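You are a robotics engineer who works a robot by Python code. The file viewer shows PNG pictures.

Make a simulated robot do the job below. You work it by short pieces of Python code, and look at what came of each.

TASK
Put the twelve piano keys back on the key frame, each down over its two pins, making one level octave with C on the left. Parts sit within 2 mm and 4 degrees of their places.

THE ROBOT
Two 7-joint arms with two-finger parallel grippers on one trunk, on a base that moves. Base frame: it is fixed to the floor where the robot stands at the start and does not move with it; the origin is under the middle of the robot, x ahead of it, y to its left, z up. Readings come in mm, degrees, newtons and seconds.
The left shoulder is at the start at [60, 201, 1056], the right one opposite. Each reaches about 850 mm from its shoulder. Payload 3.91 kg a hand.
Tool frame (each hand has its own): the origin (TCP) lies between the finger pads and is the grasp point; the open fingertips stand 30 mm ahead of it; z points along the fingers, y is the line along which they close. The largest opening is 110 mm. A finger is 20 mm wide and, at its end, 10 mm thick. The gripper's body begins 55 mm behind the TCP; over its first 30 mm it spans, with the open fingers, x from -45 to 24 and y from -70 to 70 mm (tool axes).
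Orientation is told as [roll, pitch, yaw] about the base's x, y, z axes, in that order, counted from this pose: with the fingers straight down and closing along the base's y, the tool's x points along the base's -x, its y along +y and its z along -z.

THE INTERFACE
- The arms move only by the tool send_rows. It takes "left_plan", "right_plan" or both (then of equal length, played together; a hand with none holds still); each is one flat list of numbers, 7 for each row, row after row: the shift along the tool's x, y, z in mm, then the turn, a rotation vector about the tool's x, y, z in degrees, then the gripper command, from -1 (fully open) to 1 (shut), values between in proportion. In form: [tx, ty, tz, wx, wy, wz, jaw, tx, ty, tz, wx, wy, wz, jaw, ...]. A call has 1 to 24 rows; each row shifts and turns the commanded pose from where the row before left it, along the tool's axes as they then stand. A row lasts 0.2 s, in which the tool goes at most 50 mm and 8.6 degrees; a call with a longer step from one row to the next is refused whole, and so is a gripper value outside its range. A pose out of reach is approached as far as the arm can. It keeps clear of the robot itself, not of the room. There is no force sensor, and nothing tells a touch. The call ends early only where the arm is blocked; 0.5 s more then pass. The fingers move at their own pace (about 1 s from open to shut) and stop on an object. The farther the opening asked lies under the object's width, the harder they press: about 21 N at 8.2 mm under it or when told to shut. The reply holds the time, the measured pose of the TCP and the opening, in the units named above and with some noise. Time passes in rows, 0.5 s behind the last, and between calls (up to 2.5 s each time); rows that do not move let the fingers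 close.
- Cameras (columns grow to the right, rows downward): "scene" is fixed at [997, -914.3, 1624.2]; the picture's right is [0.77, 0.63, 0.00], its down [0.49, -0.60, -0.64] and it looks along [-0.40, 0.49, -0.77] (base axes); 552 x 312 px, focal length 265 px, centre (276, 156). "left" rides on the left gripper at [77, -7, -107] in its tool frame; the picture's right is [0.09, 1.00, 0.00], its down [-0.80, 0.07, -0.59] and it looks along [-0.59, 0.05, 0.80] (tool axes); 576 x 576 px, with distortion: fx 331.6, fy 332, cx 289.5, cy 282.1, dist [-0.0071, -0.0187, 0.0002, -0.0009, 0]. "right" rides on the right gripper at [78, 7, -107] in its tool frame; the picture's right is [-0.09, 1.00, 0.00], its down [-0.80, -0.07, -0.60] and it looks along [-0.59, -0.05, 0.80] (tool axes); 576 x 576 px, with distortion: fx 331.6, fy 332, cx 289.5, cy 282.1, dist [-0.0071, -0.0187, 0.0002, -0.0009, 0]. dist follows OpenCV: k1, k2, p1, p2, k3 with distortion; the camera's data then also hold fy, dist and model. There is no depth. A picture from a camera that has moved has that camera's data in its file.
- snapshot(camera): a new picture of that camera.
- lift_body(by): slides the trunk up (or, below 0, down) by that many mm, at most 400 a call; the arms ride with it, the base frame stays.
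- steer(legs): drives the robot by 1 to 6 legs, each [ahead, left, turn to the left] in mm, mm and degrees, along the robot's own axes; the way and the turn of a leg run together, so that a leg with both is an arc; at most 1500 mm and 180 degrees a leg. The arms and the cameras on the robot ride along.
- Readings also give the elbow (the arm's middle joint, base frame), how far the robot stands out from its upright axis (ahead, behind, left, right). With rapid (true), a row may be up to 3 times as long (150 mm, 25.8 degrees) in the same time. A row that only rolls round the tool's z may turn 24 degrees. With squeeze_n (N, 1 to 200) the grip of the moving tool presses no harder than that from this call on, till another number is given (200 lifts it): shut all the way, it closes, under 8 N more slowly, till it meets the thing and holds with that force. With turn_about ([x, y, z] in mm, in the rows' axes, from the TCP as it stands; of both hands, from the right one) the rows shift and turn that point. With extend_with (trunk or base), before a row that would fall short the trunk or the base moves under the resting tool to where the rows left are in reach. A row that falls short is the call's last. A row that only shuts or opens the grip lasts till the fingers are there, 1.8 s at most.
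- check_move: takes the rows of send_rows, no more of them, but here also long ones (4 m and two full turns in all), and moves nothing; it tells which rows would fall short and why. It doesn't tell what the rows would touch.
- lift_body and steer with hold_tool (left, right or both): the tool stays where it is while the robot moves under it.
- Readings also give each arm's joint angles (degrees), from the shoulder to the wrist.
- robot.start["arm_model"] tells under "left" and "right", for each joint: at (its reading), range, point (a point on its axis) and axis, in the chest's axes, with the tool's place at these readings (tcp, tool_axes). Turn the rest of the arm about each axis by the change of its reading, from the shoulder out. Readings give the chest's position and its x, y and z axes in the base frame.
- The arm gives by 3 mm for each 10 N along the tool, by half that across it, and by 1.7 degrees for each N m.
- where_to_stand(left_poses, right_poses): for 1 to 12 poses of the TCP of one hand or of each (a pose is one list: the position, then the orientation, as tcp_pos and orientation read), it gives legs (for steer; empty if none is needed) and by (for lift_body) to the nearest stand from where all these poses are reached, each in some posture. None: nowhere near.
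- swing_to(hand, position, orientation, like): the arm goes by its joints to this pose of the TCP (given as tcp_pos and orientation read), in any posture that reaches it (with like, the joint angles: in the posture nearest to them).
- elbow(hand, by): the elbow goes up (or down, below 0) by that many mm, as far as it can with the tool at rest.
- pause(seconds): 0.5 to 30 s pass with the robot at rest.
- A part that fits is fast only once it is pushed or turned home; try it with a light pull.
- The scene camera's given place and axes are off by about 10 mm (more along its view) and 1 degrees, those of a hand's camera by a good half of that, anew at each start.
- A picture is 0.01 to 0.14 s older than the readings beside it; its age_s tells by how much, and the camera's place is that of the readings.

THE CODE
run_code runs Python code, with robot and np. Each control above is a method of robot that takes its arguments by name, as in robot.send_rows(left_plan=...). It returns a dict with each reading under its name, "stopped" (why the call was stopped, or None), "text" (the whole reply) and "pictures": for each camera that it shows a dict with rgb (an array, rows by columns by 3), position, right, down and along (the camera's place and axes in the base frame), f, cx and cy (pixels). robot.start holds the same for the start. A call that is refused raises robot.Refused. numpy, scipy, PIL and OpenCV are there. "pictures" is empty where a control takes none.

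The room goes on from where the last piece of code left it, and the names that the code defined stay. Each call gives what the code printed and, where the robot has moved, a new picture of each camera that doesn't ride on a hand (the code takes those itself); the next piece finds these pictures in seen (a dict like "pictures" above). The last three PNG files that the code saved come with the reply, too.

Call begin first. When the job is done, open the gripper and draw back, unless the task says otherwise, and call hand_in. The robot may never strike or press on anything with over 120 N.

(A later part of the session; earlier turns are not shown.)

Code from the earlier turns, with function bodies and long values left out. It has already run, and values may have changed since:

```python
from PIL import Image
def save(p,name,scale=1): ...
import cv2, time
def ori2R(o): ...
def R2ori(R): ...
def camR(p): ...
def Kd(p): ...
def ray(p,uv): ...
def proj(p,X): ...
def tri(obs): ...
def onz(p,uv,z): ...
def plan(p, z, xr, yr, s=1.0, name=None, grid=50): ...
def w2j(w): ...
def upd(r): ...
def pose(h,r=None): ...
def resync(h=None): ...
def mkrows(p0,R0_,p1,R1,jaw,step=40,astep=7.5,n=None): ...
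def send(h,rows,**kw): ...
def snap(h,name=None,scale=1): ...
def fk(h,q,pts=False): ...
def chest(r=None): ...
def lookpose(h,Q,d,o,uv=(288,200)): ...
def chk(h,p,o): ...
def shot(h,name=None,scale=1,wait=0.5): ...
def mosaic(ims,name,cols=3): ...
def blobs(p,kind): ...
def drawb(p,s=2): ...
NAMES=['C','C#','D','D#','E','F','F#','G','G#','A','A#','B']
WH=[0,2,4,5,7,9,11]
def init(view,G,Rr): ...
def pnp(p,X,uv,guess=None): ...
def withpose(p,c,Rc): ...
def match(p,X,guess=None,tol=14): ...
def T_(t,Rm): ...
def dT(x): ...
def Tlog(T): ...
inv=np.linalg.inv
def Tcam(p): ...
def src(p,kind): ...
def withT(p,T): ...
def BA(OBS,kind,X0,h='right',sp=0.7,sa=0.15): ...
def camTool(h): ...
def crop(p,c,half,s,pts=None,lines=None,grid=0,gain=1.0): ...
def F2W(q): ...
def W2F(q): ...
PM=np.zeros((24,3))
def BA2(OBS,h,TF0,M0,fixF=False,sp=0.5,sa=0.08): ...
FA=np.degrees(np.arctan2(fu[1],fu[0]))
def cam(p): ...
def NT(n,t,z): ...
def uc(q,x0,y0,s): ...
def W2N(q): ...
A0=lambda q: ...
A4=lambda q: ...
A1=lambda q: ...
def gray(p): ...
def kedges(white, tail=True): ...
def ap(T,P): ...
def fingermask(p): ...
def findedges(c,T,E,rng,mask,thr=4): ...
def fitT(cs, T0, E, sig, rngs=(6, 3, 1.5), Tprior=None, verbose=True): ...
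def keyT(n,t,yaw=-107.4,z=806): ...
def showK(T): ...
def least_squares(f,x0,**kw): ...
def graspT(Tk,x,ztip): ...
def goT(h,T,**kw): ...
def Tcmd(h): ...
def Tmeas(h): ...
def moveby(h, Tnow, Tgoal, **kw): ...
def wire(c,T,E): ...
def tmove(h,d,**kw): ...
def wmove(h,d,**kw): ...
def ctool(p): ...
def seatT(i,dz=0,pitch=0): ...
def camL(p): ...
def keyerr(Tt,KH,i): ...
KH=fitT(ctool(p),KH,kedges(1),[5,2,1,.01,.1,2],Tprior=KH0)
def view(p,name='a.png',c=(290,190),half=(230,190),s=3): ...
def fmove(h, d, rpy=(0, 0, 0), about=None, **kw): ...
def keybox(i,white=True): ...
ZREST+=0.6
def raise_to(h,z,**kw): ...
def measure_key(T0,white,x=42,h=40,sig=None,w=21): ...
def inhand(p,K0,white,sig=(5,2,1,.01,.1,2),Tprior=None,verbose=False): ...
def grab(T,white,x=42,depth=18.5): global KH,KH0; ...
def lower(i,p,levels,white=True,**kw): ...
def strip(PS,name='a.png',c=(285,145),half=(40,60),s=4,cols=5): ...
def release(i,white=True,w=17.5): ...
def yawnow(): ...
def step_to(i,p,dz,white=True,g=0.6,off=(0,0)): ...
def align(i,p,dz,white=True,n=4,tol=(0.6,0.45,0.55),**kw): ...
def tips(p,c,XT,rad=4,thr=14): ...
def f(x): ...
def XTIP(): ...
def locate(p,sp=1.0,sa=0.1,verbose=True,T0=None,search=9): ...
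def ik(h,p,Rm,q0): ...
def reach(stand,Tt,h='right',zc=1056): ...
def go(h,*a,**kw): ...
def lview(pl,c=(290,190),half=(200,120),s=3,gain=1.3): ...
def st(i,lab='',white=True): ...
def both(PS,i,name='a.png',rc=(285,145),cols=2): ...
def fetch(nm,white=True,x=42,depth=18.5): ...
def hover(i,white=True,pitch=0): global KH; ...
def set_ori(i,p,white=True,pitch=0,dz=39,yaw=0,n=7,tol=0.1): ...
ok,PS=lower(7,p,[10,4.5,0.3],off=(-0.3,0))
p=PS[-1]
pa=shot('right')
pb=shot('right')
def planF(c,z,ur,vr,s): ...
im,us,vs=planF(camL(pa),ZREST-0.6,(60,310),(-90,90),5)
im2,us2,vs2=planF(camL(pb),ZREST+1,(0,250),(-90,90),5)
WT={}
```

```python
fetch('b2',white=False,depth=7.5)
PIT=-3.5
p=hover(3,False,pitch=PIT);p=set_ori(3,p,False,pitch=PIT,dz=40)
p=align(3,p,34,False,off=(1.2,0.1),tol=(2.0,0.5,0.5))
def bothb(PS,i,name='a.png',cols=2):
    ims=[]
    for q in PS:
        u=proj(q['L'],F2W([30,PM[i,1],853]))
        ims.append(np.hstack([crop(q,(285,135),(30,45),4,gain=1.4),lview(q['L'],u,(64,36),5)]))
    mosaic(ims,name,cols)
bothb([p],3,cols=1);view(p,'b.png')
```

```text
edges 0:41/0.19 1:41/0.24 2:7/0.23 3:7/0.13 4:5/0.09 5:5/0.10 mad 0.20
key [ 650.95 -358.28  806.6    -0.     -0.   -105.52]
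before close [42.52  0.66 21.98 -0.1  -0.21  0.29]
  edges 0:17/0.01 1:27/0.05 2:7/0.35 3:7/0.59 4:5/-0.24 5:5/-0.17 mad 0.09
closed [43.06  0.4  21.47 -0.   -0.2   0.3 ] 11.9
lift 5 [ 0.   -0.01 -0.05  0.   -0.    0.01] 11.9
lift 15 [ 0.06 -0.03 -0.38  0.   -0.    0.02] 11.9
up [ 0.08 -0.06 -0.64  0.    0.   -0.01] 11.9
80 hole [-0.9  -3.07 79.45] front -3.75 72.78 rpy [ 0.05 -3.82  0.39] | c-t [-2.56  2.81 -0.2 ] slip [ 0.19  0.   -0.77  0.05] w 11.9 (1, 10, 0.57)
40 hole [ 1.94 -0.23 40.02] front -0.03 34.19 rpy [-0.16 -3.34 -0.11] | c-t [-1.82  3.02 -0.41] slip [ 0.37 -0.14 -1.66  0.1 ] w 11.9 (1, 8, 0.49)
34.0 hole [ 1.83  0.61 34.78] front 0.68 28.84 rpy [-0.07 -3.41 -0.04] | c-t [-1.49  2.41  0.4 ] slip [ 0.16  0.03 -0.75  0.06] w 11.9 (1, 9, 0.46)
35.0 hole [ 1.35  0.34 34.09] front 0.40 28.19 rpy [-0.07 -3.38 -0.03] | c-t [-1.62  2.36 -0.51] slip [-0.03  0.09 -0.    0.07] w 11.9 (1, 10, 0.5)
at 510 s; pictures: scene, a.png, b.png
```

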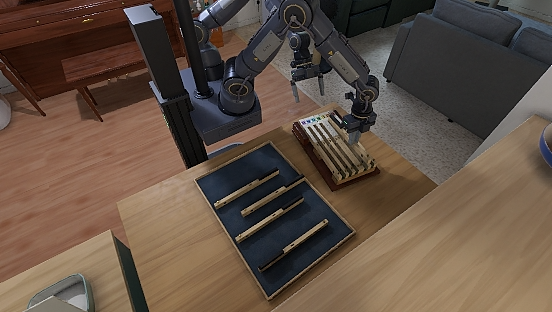

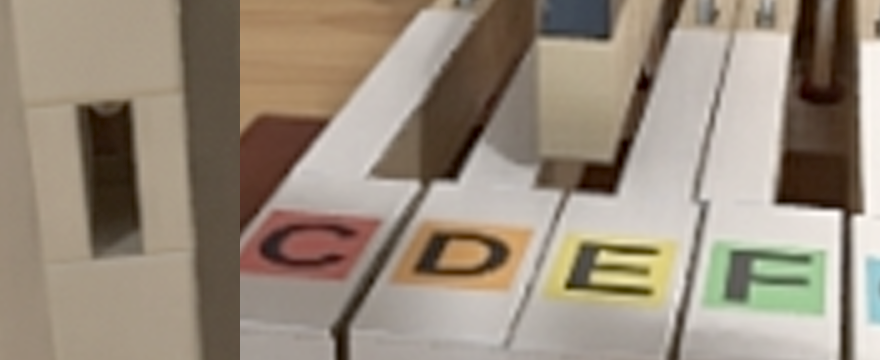

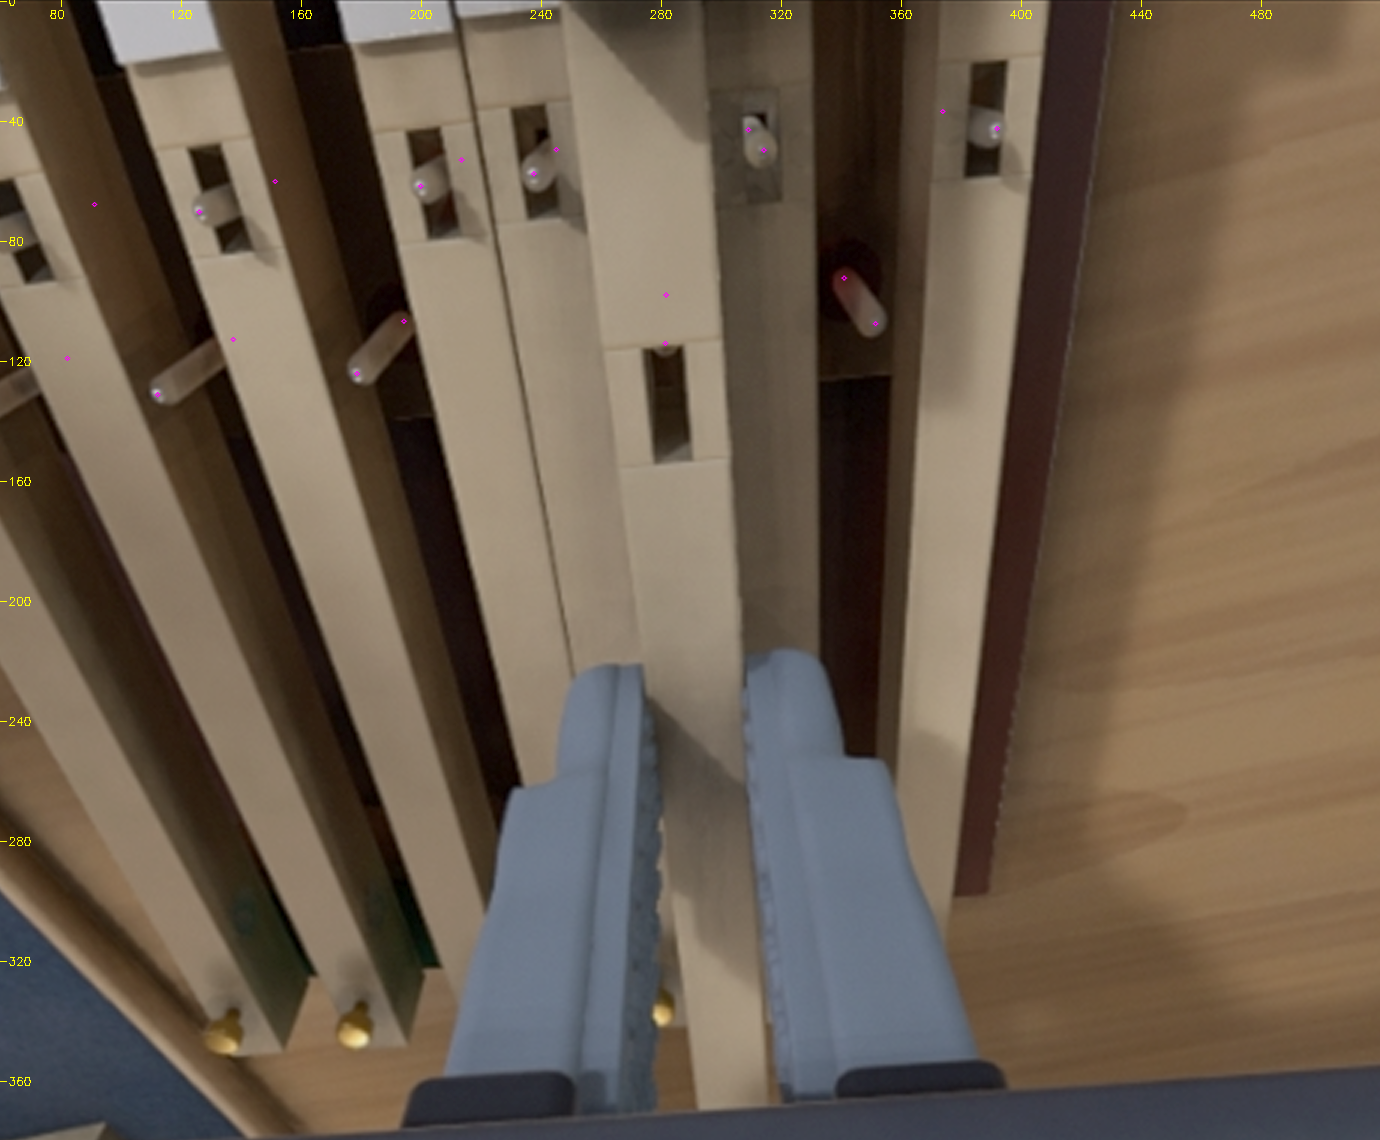

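```python
def lower(i,p,levels,white=True,**kw):
    PS=[];K0=p['KH']
    for dz in levels:
        p=step_to(i,p,dz,white,g=0.45,**kw);PS.append(p)
        a,b,c=keyerr(p['T'],KH,i);d=Tlog(inv(K0)@p['KH'])
        if abs(d[0]+0.2*d[2])>0.4 or abs(d[1])>0.4 or abs(d[2])>2 or a[2]-dz>1.8: print('RESIST?');return False,PS
    return True,PS
ok,PS=lower(3,p,[28.5],False,off=(0.8,0.1));p=PS[-1]
if ok:
    ok,P2=lower(3,p,[24],False,off=(0.2,0.1));PS+=P2;p=PS[-1]
bothb(PS,3)
```

```text
28.5 hole [ 1.    0.2  28.18] front 0.25 22.29 rpy [-0.18 -3.38 -0.03] | c-t [-1.74  2.31 -0.83] slip [ 0.14  0.02 -0.76  0.07] w 11.9 (1, 11, 0.58)
24 hole [ 1.02  0.32 24.49] front 0.21 18.74 rpy [-0.3  -3.3   0.07] | c-t [-1.27  1.98 -0.43] slip [ 0.2   0.01 -0.98  0.11] w 11.9 (0, 10, 0.42)
at 512 s; pictures: scene, a.png
```

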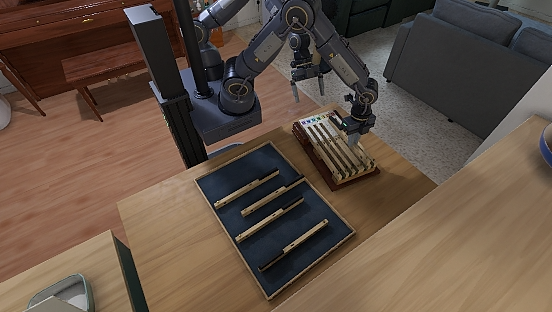

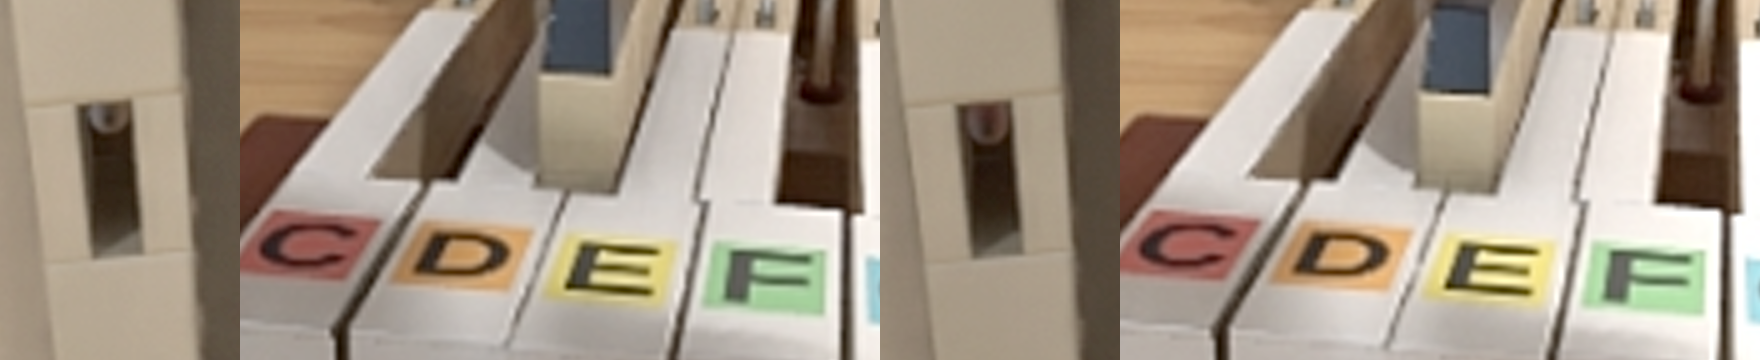

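```python
ok,PS=lower(3,p,[19,14,10,7.3],False,off=(0.2,0.0));p=PS[-1];bothb(PS,3)
```

```text
19 hole [ 1.07  0.23 18.66] front 0.24 12.92 rpy [-0.22 -3.29 -0.01] | c-t [-0.86  2.04 -0.79] slip [ 0.17 -0.02 -0.93  0.13] w 11.9 (1, 9, 0.77)
14 hole [ 0.18 -0.05 14.9 ] front 0.03 8.99 rpy [-0.09 -3.39 -0.04] | c-t [-1.39  2.35  0.22] slip [ 0.1   0.02 -0.6   0.14] w 11.9 (0, 9, 0.37)
10 hole [ 0.11  0.27 10.64] front 0.29 4.70 rpy [-0.2  -3.41 -0.01] | c-t [-1.44  1.94  0.87] slip [ 0.01 -0.03 -0.24  0.15] w 11.9 (0, 10, 0.5)
7.3 hole [0.07 0.31 7.22] front 0.37 1.48 rpy [-0.26 -3.29 -0.03] | c-t [-1.44  1.75  0.7 ] slip [-0.03 -0.03 -0.04  0.15] w 11.9 (0, 11, 0.53)
at 517 s; pictures: scene, a.png
```

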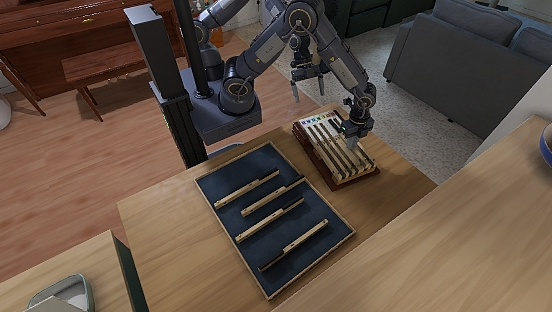

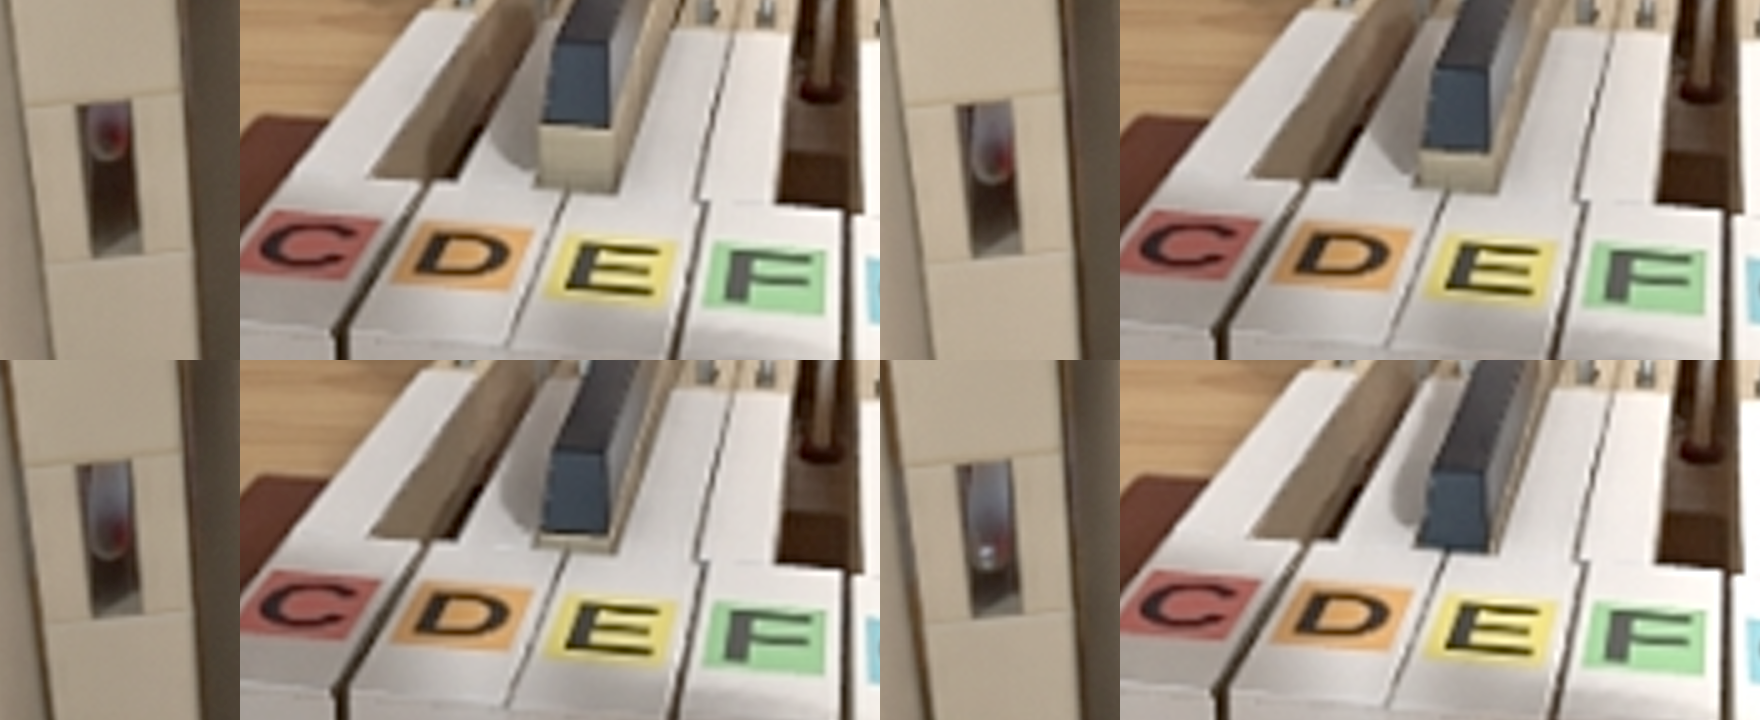

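```python
def drop():
    go('right',w=17,quiet=True);p=shot('right',wait=1)
    wmove('right',[0,0,45],step=10,quiet=True);L=snap('left')
    Image.fromarray(np.hstack([crop(p,(290,190),(100,190),2.0,gain=1.4),lview(L,(290,255),(140,76),5)])).save('b.png');return p
p=drop()
```

```text
at 520 s; pictures: scene, b.png
```

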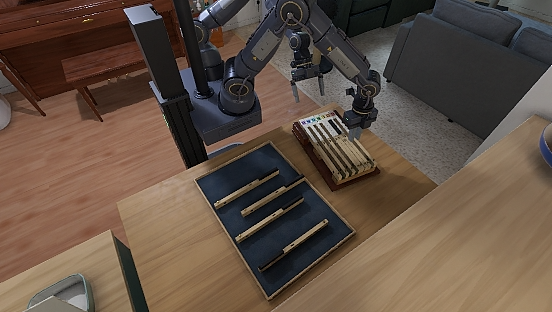

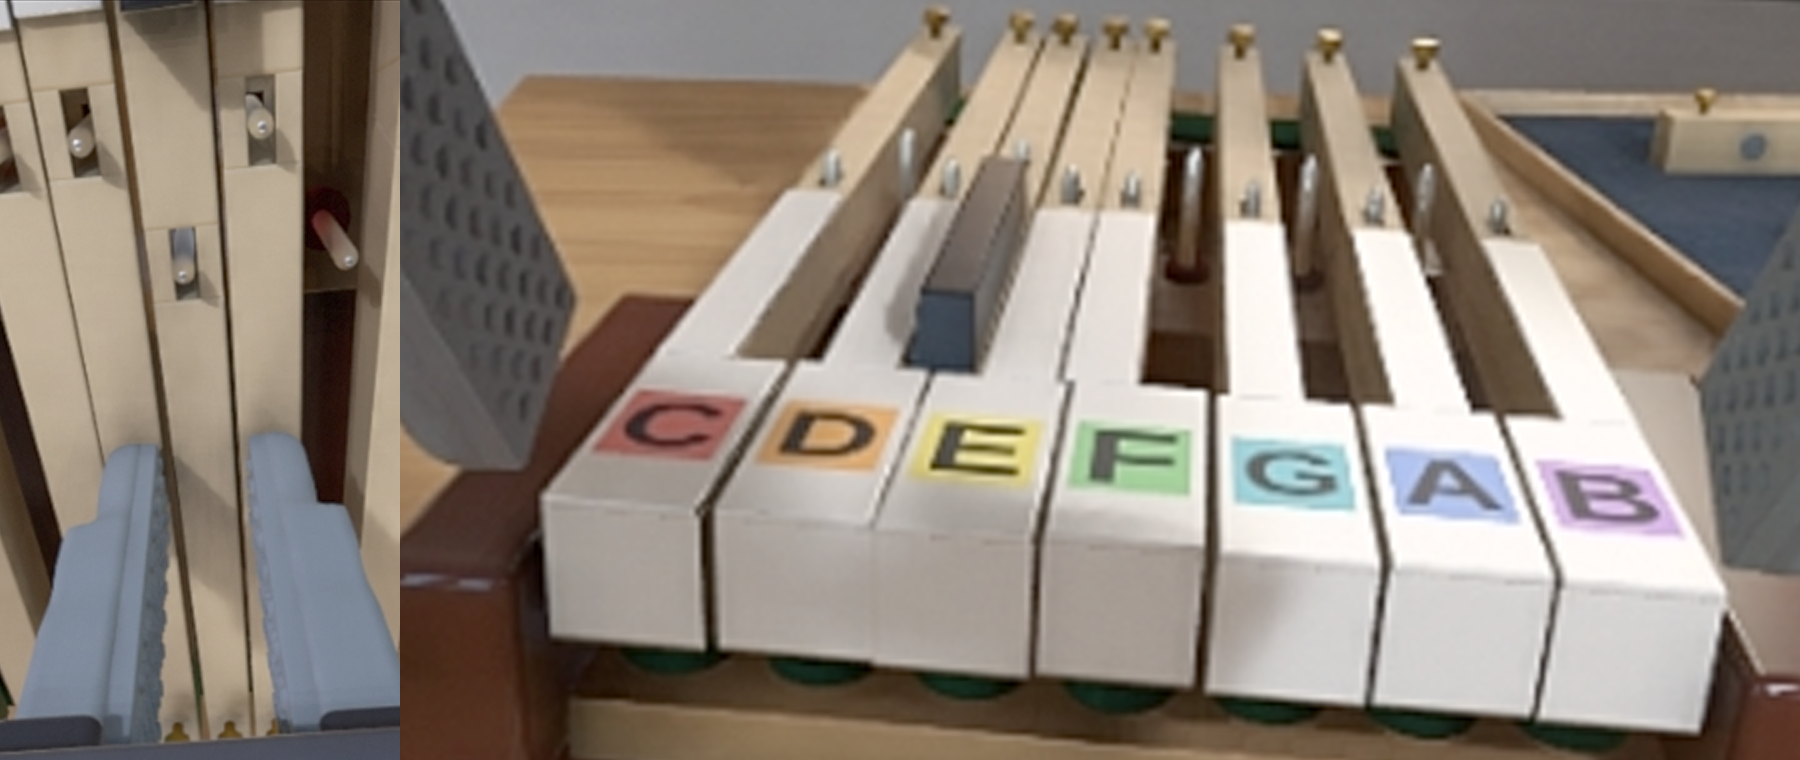

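```python
def black_in(i,voff=0.0,uoff=1.0):
    p=hover(i,False,pitch=PIT);p=set_ori(i,p,False,pitch=PIT,dz=40)
    p=align(i,p,34,False,off=(uoff+.2,voff),tol=(2.0,0.4+abs(voff),0.5))
    ok,PS=lower(i,p,[28.5],False,off=(uoff,voff));PS=[p]+PS
    bothb(PS,i);return PS[-1]
fetch('b4',white=False,depth=7.5)
p=black_in(6,0.0,1.2)
```

```text
edges 0:41/0.24 1:41/0.31 2:7/0.26 3:7/-0.04 4:5/0.13 5:5/0.11 mad 0.25
key [ 723.6  -356.03  806.6    -0.     -0.   -105.48]
before close [42.51  0.15 20.92  0.    0.17  0.28]
  edges 0:15/0.02 1:25/0.04 2:7/0.39 3:7/0.71 4:5/-0.28 5:5/-0.21 mad 0.10
closed [42.01  0.36 21.35  0.    0.18  0.26] 11.5
lift 5 [ 0.   -0.01 -0.03 -0.    0.    0.01] 11.5
lift 15 [ 0.04 -0.01 -0.24  0.   -0.01  0.02] 11.5
up [ 0.05 -0.03 -0.29 -0.    0.01  0.05] 11.5
80 hole [-0.36 -1.61 79.96] front -1.90 73.49 rpy [ 0.12 -3.71  0.16] | c-t [-1.87  1.58  0.19] slip [ 0.66 -0.26 -3.13  0.08] w 11.5 (1, 11, 0.44)
40 hole [ 2.37 -0.47 41.09] front -0.56 34.55 rpy [ 0.02 -3.75  0.05] | c-t [-0.96  2.04  1.35] slip [ 0.32 -0.09 -1.6   0.06] w 11.5 (1, 10, 0.67)
34.0 hole [ 1.7   0.57 34.01] front 0.39 27.45 rpy [ 0.   -3.76  0.1 ] | c-t [-1.05  1.23  1.37] slip [ 0.17  0.02 -0.89  0.  ] w 11.5 (1, 11, 0.81)
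35.0 hole [ 1.74 -0.16 34.74] front -0.32 28.25 rpy [-0.01 -3.72  0.09] | c-t [-0.82  1.62  1.06] slip [ 0.05  0.06 -0.38  0.01] w 11.5 (1, 10, 0.38)
28.5 hole [ 1.33 -0.64 28.71] front -0.91 22.24 rpy [-0.02 -3.71  0.15] | c-t [-0.97  2.12  1.27] slip [ 0.16  0.   -0.97  0.03] w 11.5 (0, 10, 0.71)
at 546 s; pictures: scene, a.png
```

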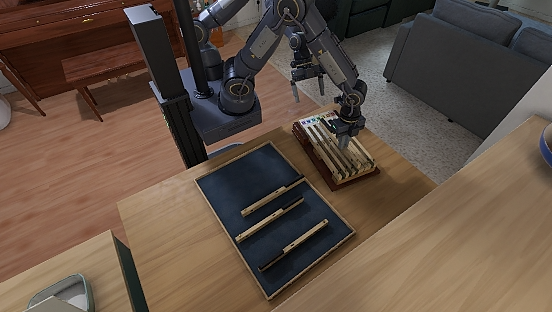

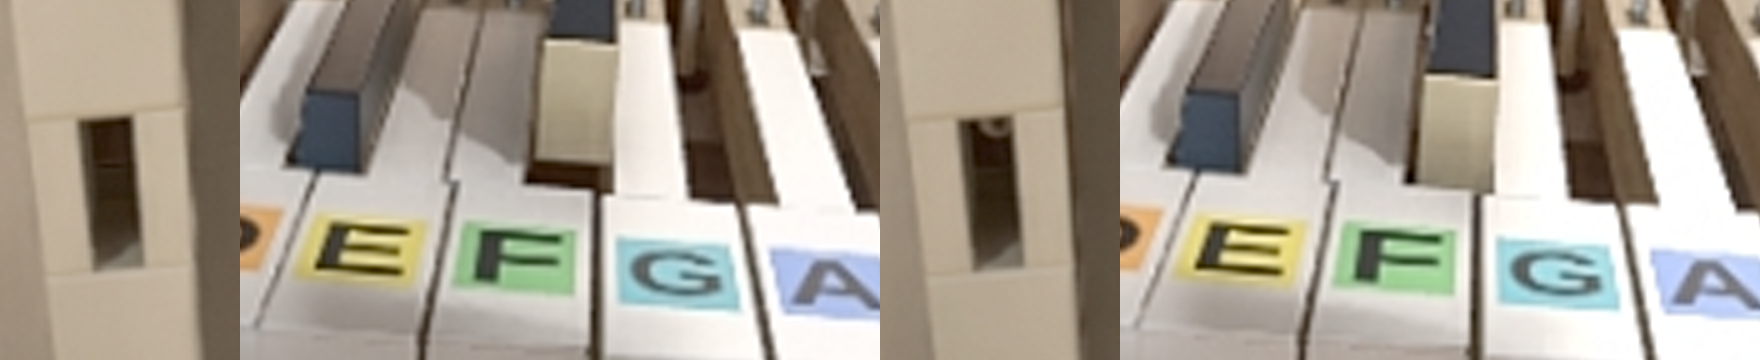

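```python
ok,PS=lower(6,p,[25.5,21],False,off=(0.3,0.2));p=PS[-1];bothb(PS,6)
```

```text
25.5 hole [ 0.94  0.13 24.69] front -0.14 18.33 rpy [-0.01 -3.64  0.15] | c-t [-0.9   1.74  0.41] slip [ 0.07  0.03 -0.58  0.03] w 11.5 (1, 12, 0.63)
21 hole [ 0.42  0.31 21.92] front -0.18 15.53 rpy [-0.08 -3.66  0.28] | c-t [-1.09  1.45  1.36] slip [ 0.05  0.01 -0.51  0.06] w 11.5 (1, 10, 0.6)
at 548 s; pictures: scene, a.png
```

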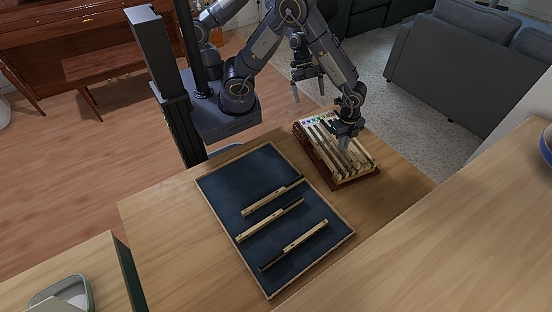

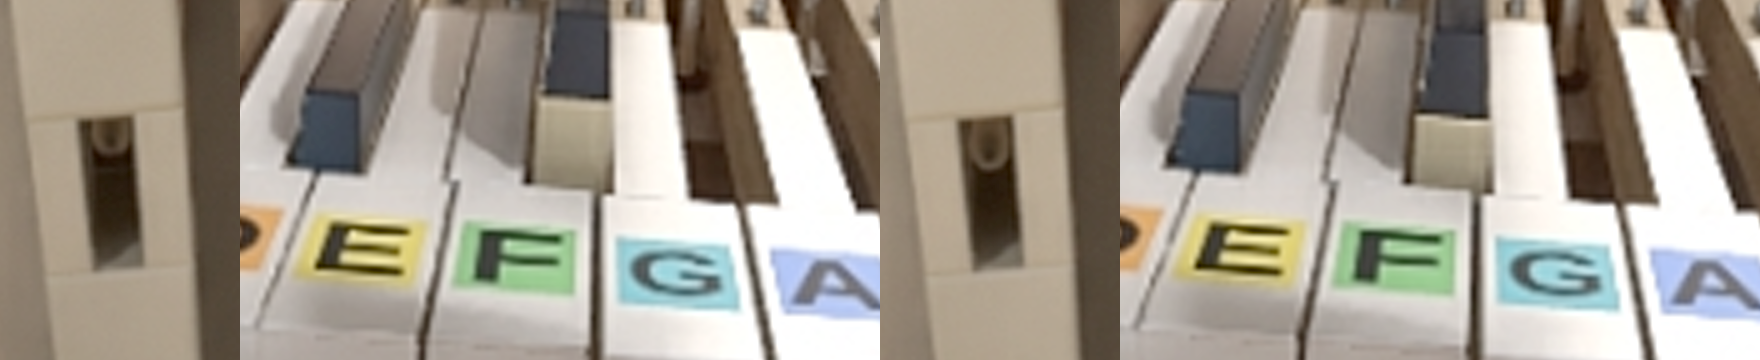

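```python
fmove('right',[0,-0.1,-1.5],(0,0,-0.35),ap(KH,[0,0,-22]),step=2);p=st(6,'yaw',False)
ok,PS=lower(6,p,[16,12.5,10,7.3],False,off=(0.3,0.0));p=PS[-1];bothb(PS,6)
```

```text
yaw hole [ 0.26 -0.26 20.16] front 0.14 13.95 rpy [-0.12 -3.56 -0.23] | c-t [-1.18  2.    1.02] slip [ 0.12 -0.01 -0.85  0.08] w 11.5 (1, 12, 0.97)
16 hole [ 0.19  0.26 16.1 ] front 0.64 9.66 rpy [-0.22 -3.7  -0.22] | c-t [-1.36  1.52  1.23] slip [ 0.12  0.01 -0.81  0.04] w 11.5 (0, 11, 0.64)
12.5 hole [ 0.74  0.28 13.16] front 0.73 7.04 rpy [-0.21 -3.51 -0.26] | c-t [-0.68  1.42  1.72] slip [ 0.16  0.   -1.    0.05] w 11.5 (0, 10, 0.45)
10 hole [ 0.91 -0.49  9.24] front -0.03 2.63 rpy [-0.12 -3.8  -0.27] | c-t [-0.57  2.14  1.16] slip [ 0.06  0.05 -0.56  0.05] w 11.5 (0, 11, 0.27)
7.3 hole [ 0.4  -0.16  7.04] front 0.27 0.42 rpy [-0.19 -3.79 -0.25] | c-t [-0.82  1.97  0.91] slip [ 0.14  0.02 -0.92  0.08] w 11.5 (0, 11, 0.37)
at 554 s; pictures: scene, a.png
```

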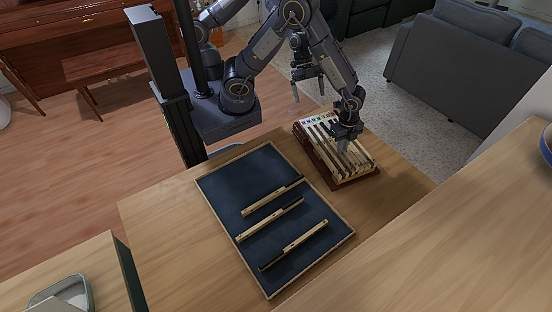

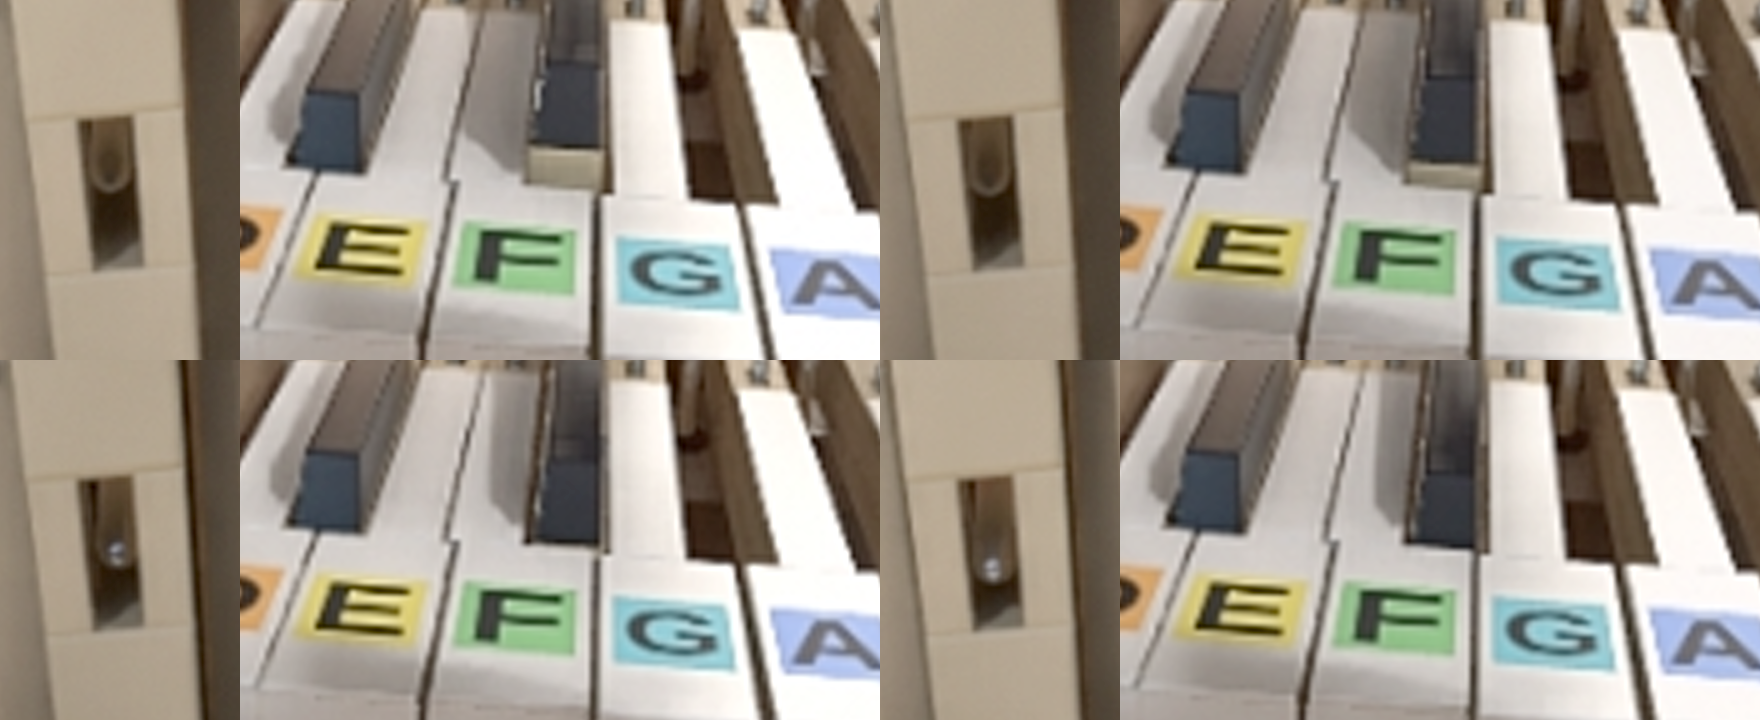

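```python
p=drop()
```

```text
at 557 s; pictures: scene, b.png
```

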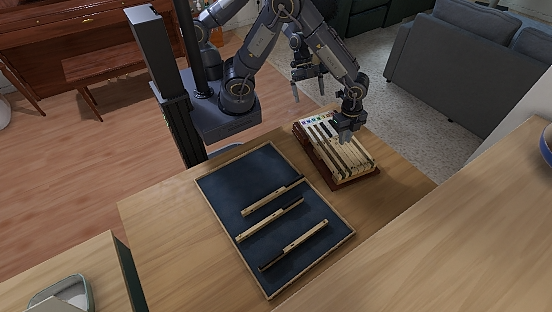

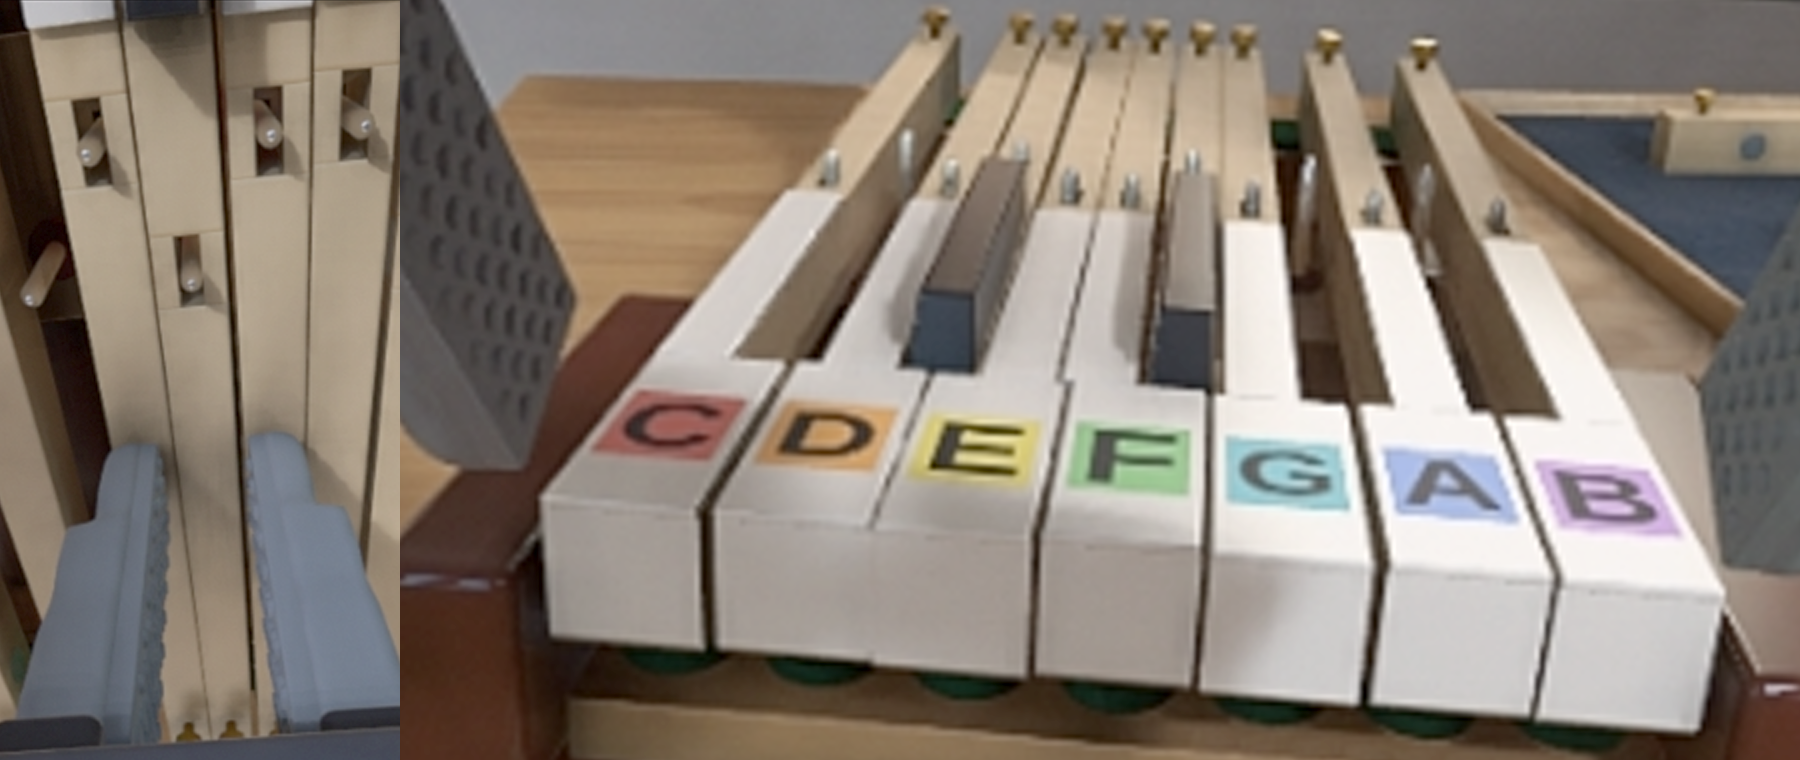

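```python
def survey(idx,name=None):
    raise_to('right',930)
    go('right',F2W([150,0,935]),[0,0,FA],w=110,quiet=True);pa=shot('right');locate(pa)
    go('right',F2W([90,0,925]),[0,0,FA],quiet=True);pb=shot('right');locate(pb)
    for i in idx:
        wh=i in WH
        T=fitT([camL(pa),camL(pb)],seatT(i,-0.6),kedges(wh),[2,2,.01,.01,.01,1],rngs=(2.5,2,1.5),verbose=False);WT[i]=T;d=Tlog(inv(seatT(i))@T);u0=PM[12+i,0]
        print(NAMES[i],'du %.2f dv %.2f yaw %.2f  v@29 %.2f v@298 %.2f'%(d[0],d[1],d[5],d[1]+(29-u0)*np.radians(d[5]),d[1]+(298-u0)*np.radians(d[5])))
    if name:
        im,us,vs=planF(camL(pa),ZREST-0.6,(60,310),(-90,90),5);im2,us2,vs2=planF(camL(pb),ZREST+1,(0,250),(-90,90),5);Image.fromarray(np.hstack([im,im2])).save(name)
survey(sorted(WH+[3,6]))
fetch('b8',white=False,depth=7.5)
p=black_in(8,0.0,0.8)
```

```text
loc (0, 11, 0.35) corr [-0.1   0.31  0.57 -0.03 -0.    0.12]
  loc (0, 10, 0.52) corr [ 0.9  -0.05  0.48  0.    0.01  0.03]
C du -0.79 dv 0.68 yaw -0.01  v@29 0.70 v@298 0.64
D du -0.13 dv 0.65 yaw 0.32  v@29 0.06 v@298 1.58
D# du 0.03 dv 0.28 yaw 0.23  v@29 -0.21 v@298 0.85
E du -0.86 dv -0.22 yaw -0.14  v@29 0.04 v@298 -0.63
F du 0.36 dv 0.09 yaw -0.06  v@29 0.19 v@298 -0.08
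F# du -0.18 dv -0.28 yaw -0.12  v@29 -0.02 v@298 -0.59
G du -0.72 dv -0.06 yaw -0.10  v@29 0.12 v@298 -0.36
A du -0.07 dv 0.10 yaw 0.36  v@29 -0.56 v@298 1.15
B du -0.59 dv -0.65 yaw -0.01  v@29 -0.63 v@298 -0.68
  edges 0:41/0.26 1:41/0.27 2:7/0.22 3:7/0.11 4:5/0.07 5:5/0.07 mad 0.25
key [ 872.73 -350.11  806.6    -0.     -0.   -105.48]
before close [42.77  0.15 20.59  0.4  -0.12 -0.13]
  edges 0:15/0.03 1:26/0.03 2:7/0.32 3:7/0.44 4:5/-0.26 5:5/-0.20 mad 0.12
closed [42.83  0.19 19.92  0.   -0.1  -0.04] 11.6
lift 5 [ 0.01  0.01 -0.07  0.   -0.   -0.02] 11.6
lift 15 [ 0.03  0.01 -0.24  0.   -0.   -0.03] 11.6
up [ 0.05  0.03 -0.38  0.   -0.   -0.04] 11.6
80 hole [ 0.56 -1.67 81.54] front -2.17 75.04 rpy [ 0.21 -3.73  0.28] | c-t [-0.86  1.62  1.72] slip [ 0.64 -0.18 -3.02  0.05] w 11.6 (1, 10, 0.47)
40 hole [ 1.84 -0.57 39.01] front -0.71 32.99 rpy [-0.17 -3.45  0.08] | c-t [-0.39  2.03  0.61] slip [ 0.31 -0.03 -1.52 -0.  ] w 11.6 (1, 9, 0.88)
34.0 hole [ 1.11 -0.37 34.65] front -0.74 28.50 rpy [-0.21 -3.53  0.21] | c-t [-0.63  2.04  1.32] slip [ 0.28  0.01 -1.44 -0.  ] w 11.6 (1, 9, 0.45)
28.5 hole [ 0.75 -0.36 28.19] front -0.59 22.16 rpy [-0.18 -3.46  0.13] | c-t [-0.82  2.28  0.98] slip [ 0.19  0.04 -1.07 -0.03] w 11.6 (1, 11, 0.93)
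at 585 s; pictures: scene, a.png
```

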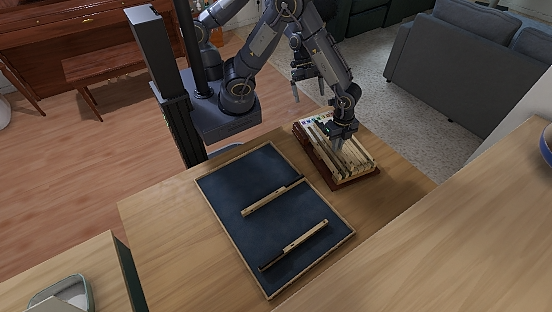

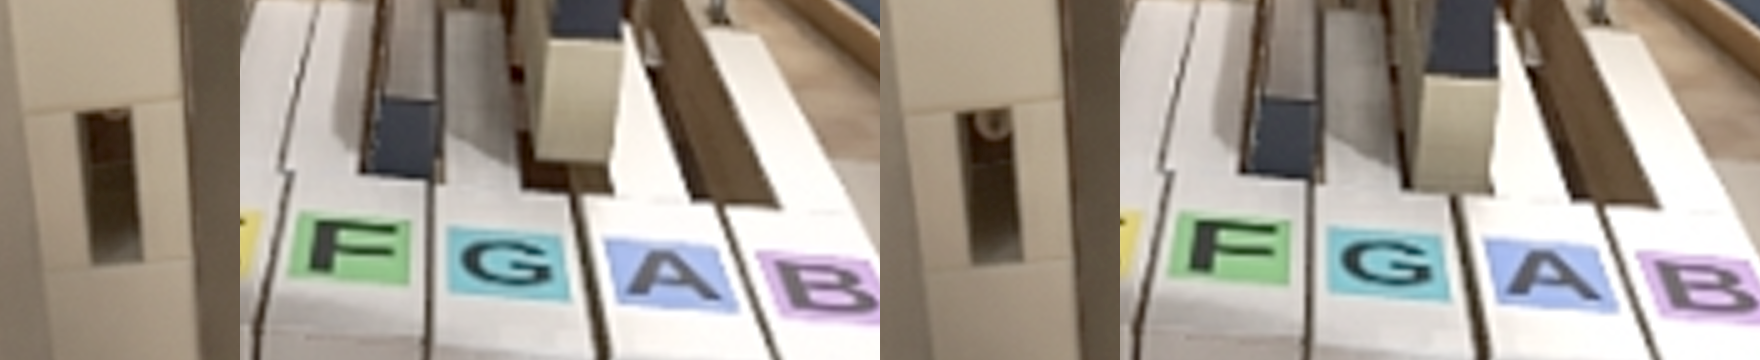

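```python
def zend(): return (30-KH[2,3])-1.3
print(zend())
ok,PS=lower(8,p,[24,19,14.5,11.5,round(zend(),1)],False,off=(0.2,0.05));p=PS[-1];bothb(PS,8)
```

```text
8.399473628593416
24 hole [ 0.96  0.37 23.18] front 0.05 17.02 rpy [-0.18 -3.53  0.19] | c-t [-0.47  1.69  0.19] slip [ 0.07  0.1  -0.5  -0.02] w 11.6 (1, 9, 0.58)
19 hole [ 0.28  0.09 19.16] front -0.18 13.27 rpy [-0.19 -3.37  0.16] | c-t [-0.68  1.84  0.25] slip [ 0.17  0.05 -0.98 -0.03] w 11.6 (1, 10, 0.71)
14.5 hole [-0.3  -0.44 15.24] front -0.73 9.32 rpy [-0.23 -3.4   0.16] | c-t [-1.2   2.32  1.04] slip [ 0.08  0.1  -0.56 -0.05] w 11.6 (0, 9, 0.37)
11.5 hole [-0.33 -0.39 11.21] front -0.67 5.12 rpy [-0.33 -3.49  0.16] | c-t [-1.53  2.41  0.84] slip [ 0.06  0.12 -0.48 -0.06] w 11.6 (0, 9, 0.36)
8.4 hole [ 0.34 -0.43  9.37] front -0.72 3.42 rpy [-0.34 -3.41  0.16] | c-t [-0.99  2.65  1.72] slip [ 0.08  0.13 -0.56 -0.07] w 11.6 (0, 8, 0.25)
at 592 s; pictures: scene, a.png
```

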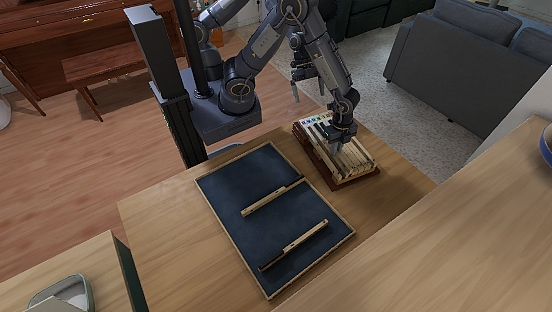

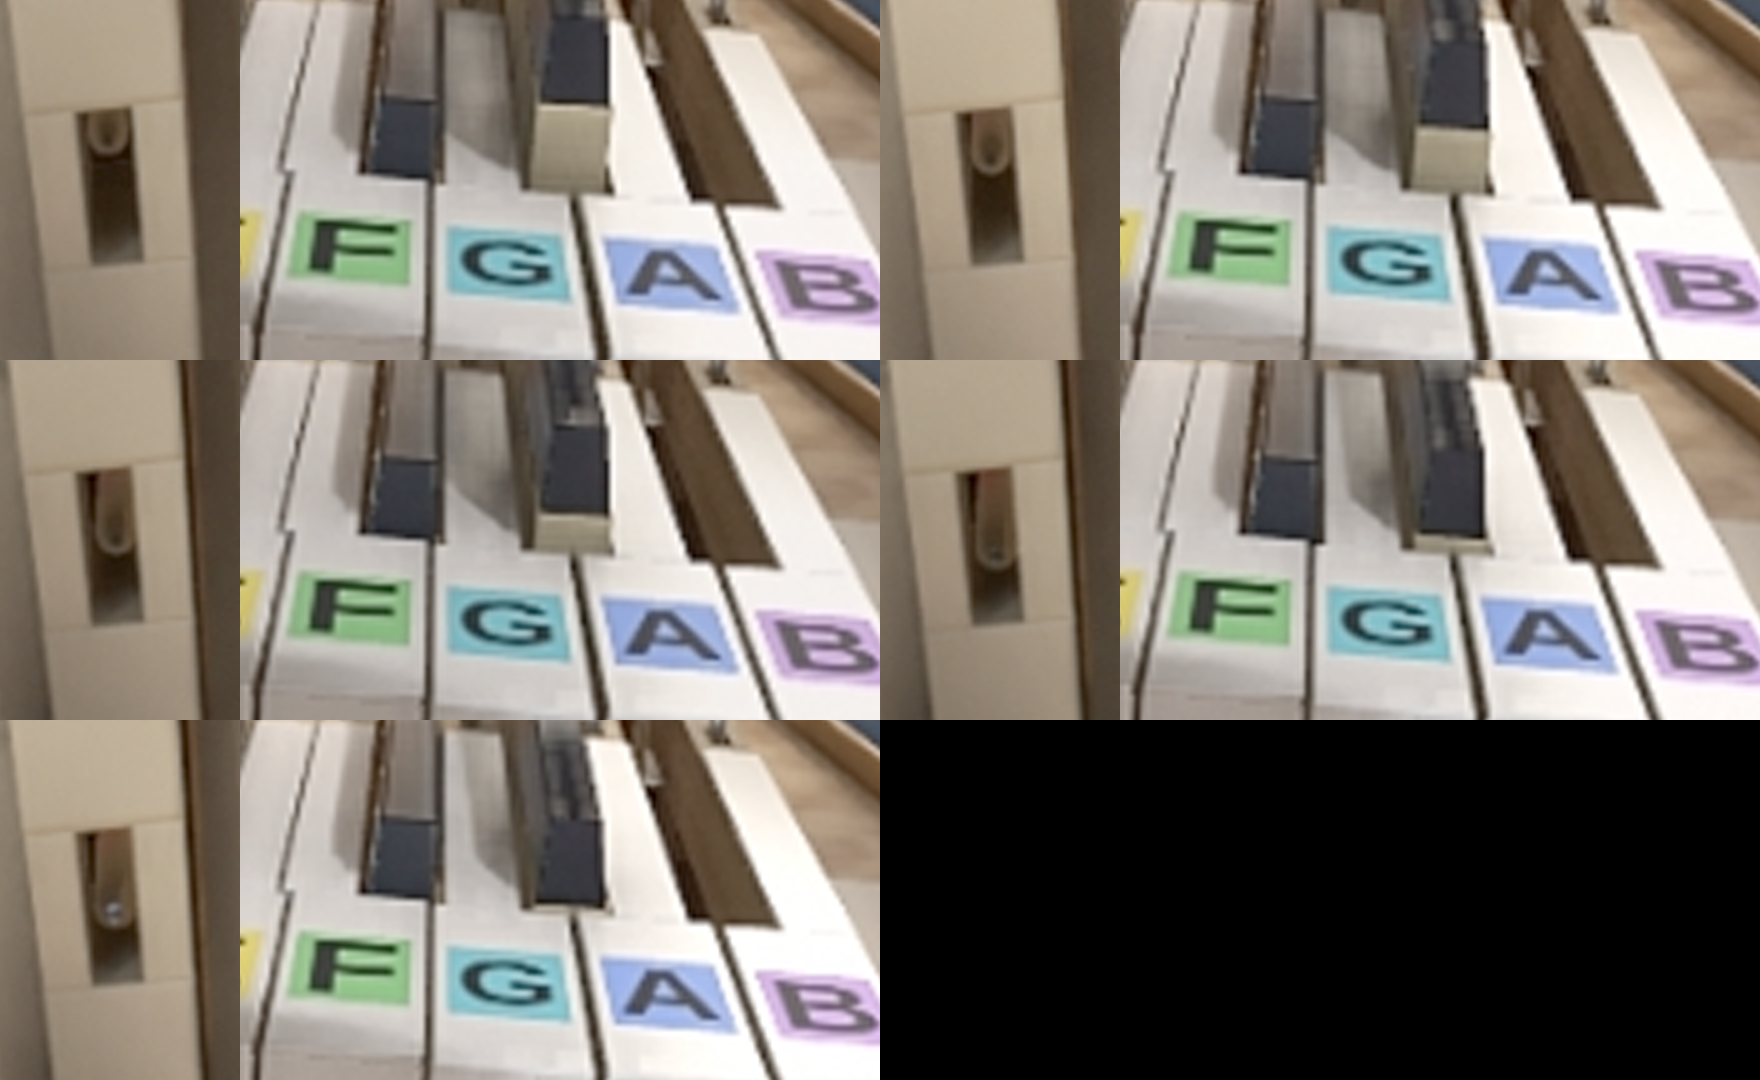

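```python
ok,PS=lower(8,p,[8.2],False,off=(0.2,0.2));p=drop()
```

```text
8.2 hole [ 0.72 -0.34  7.5 ] front -0.57 1.57 rpy [-0.34 -3.4   0.13] | c-t [-0.58  2.87  0.98] slip [ 0.09  0.13 -0.62 -0.07] w 11.6 (0, 9, 0.41)
at 596 s; pictures: scene, b.png
```

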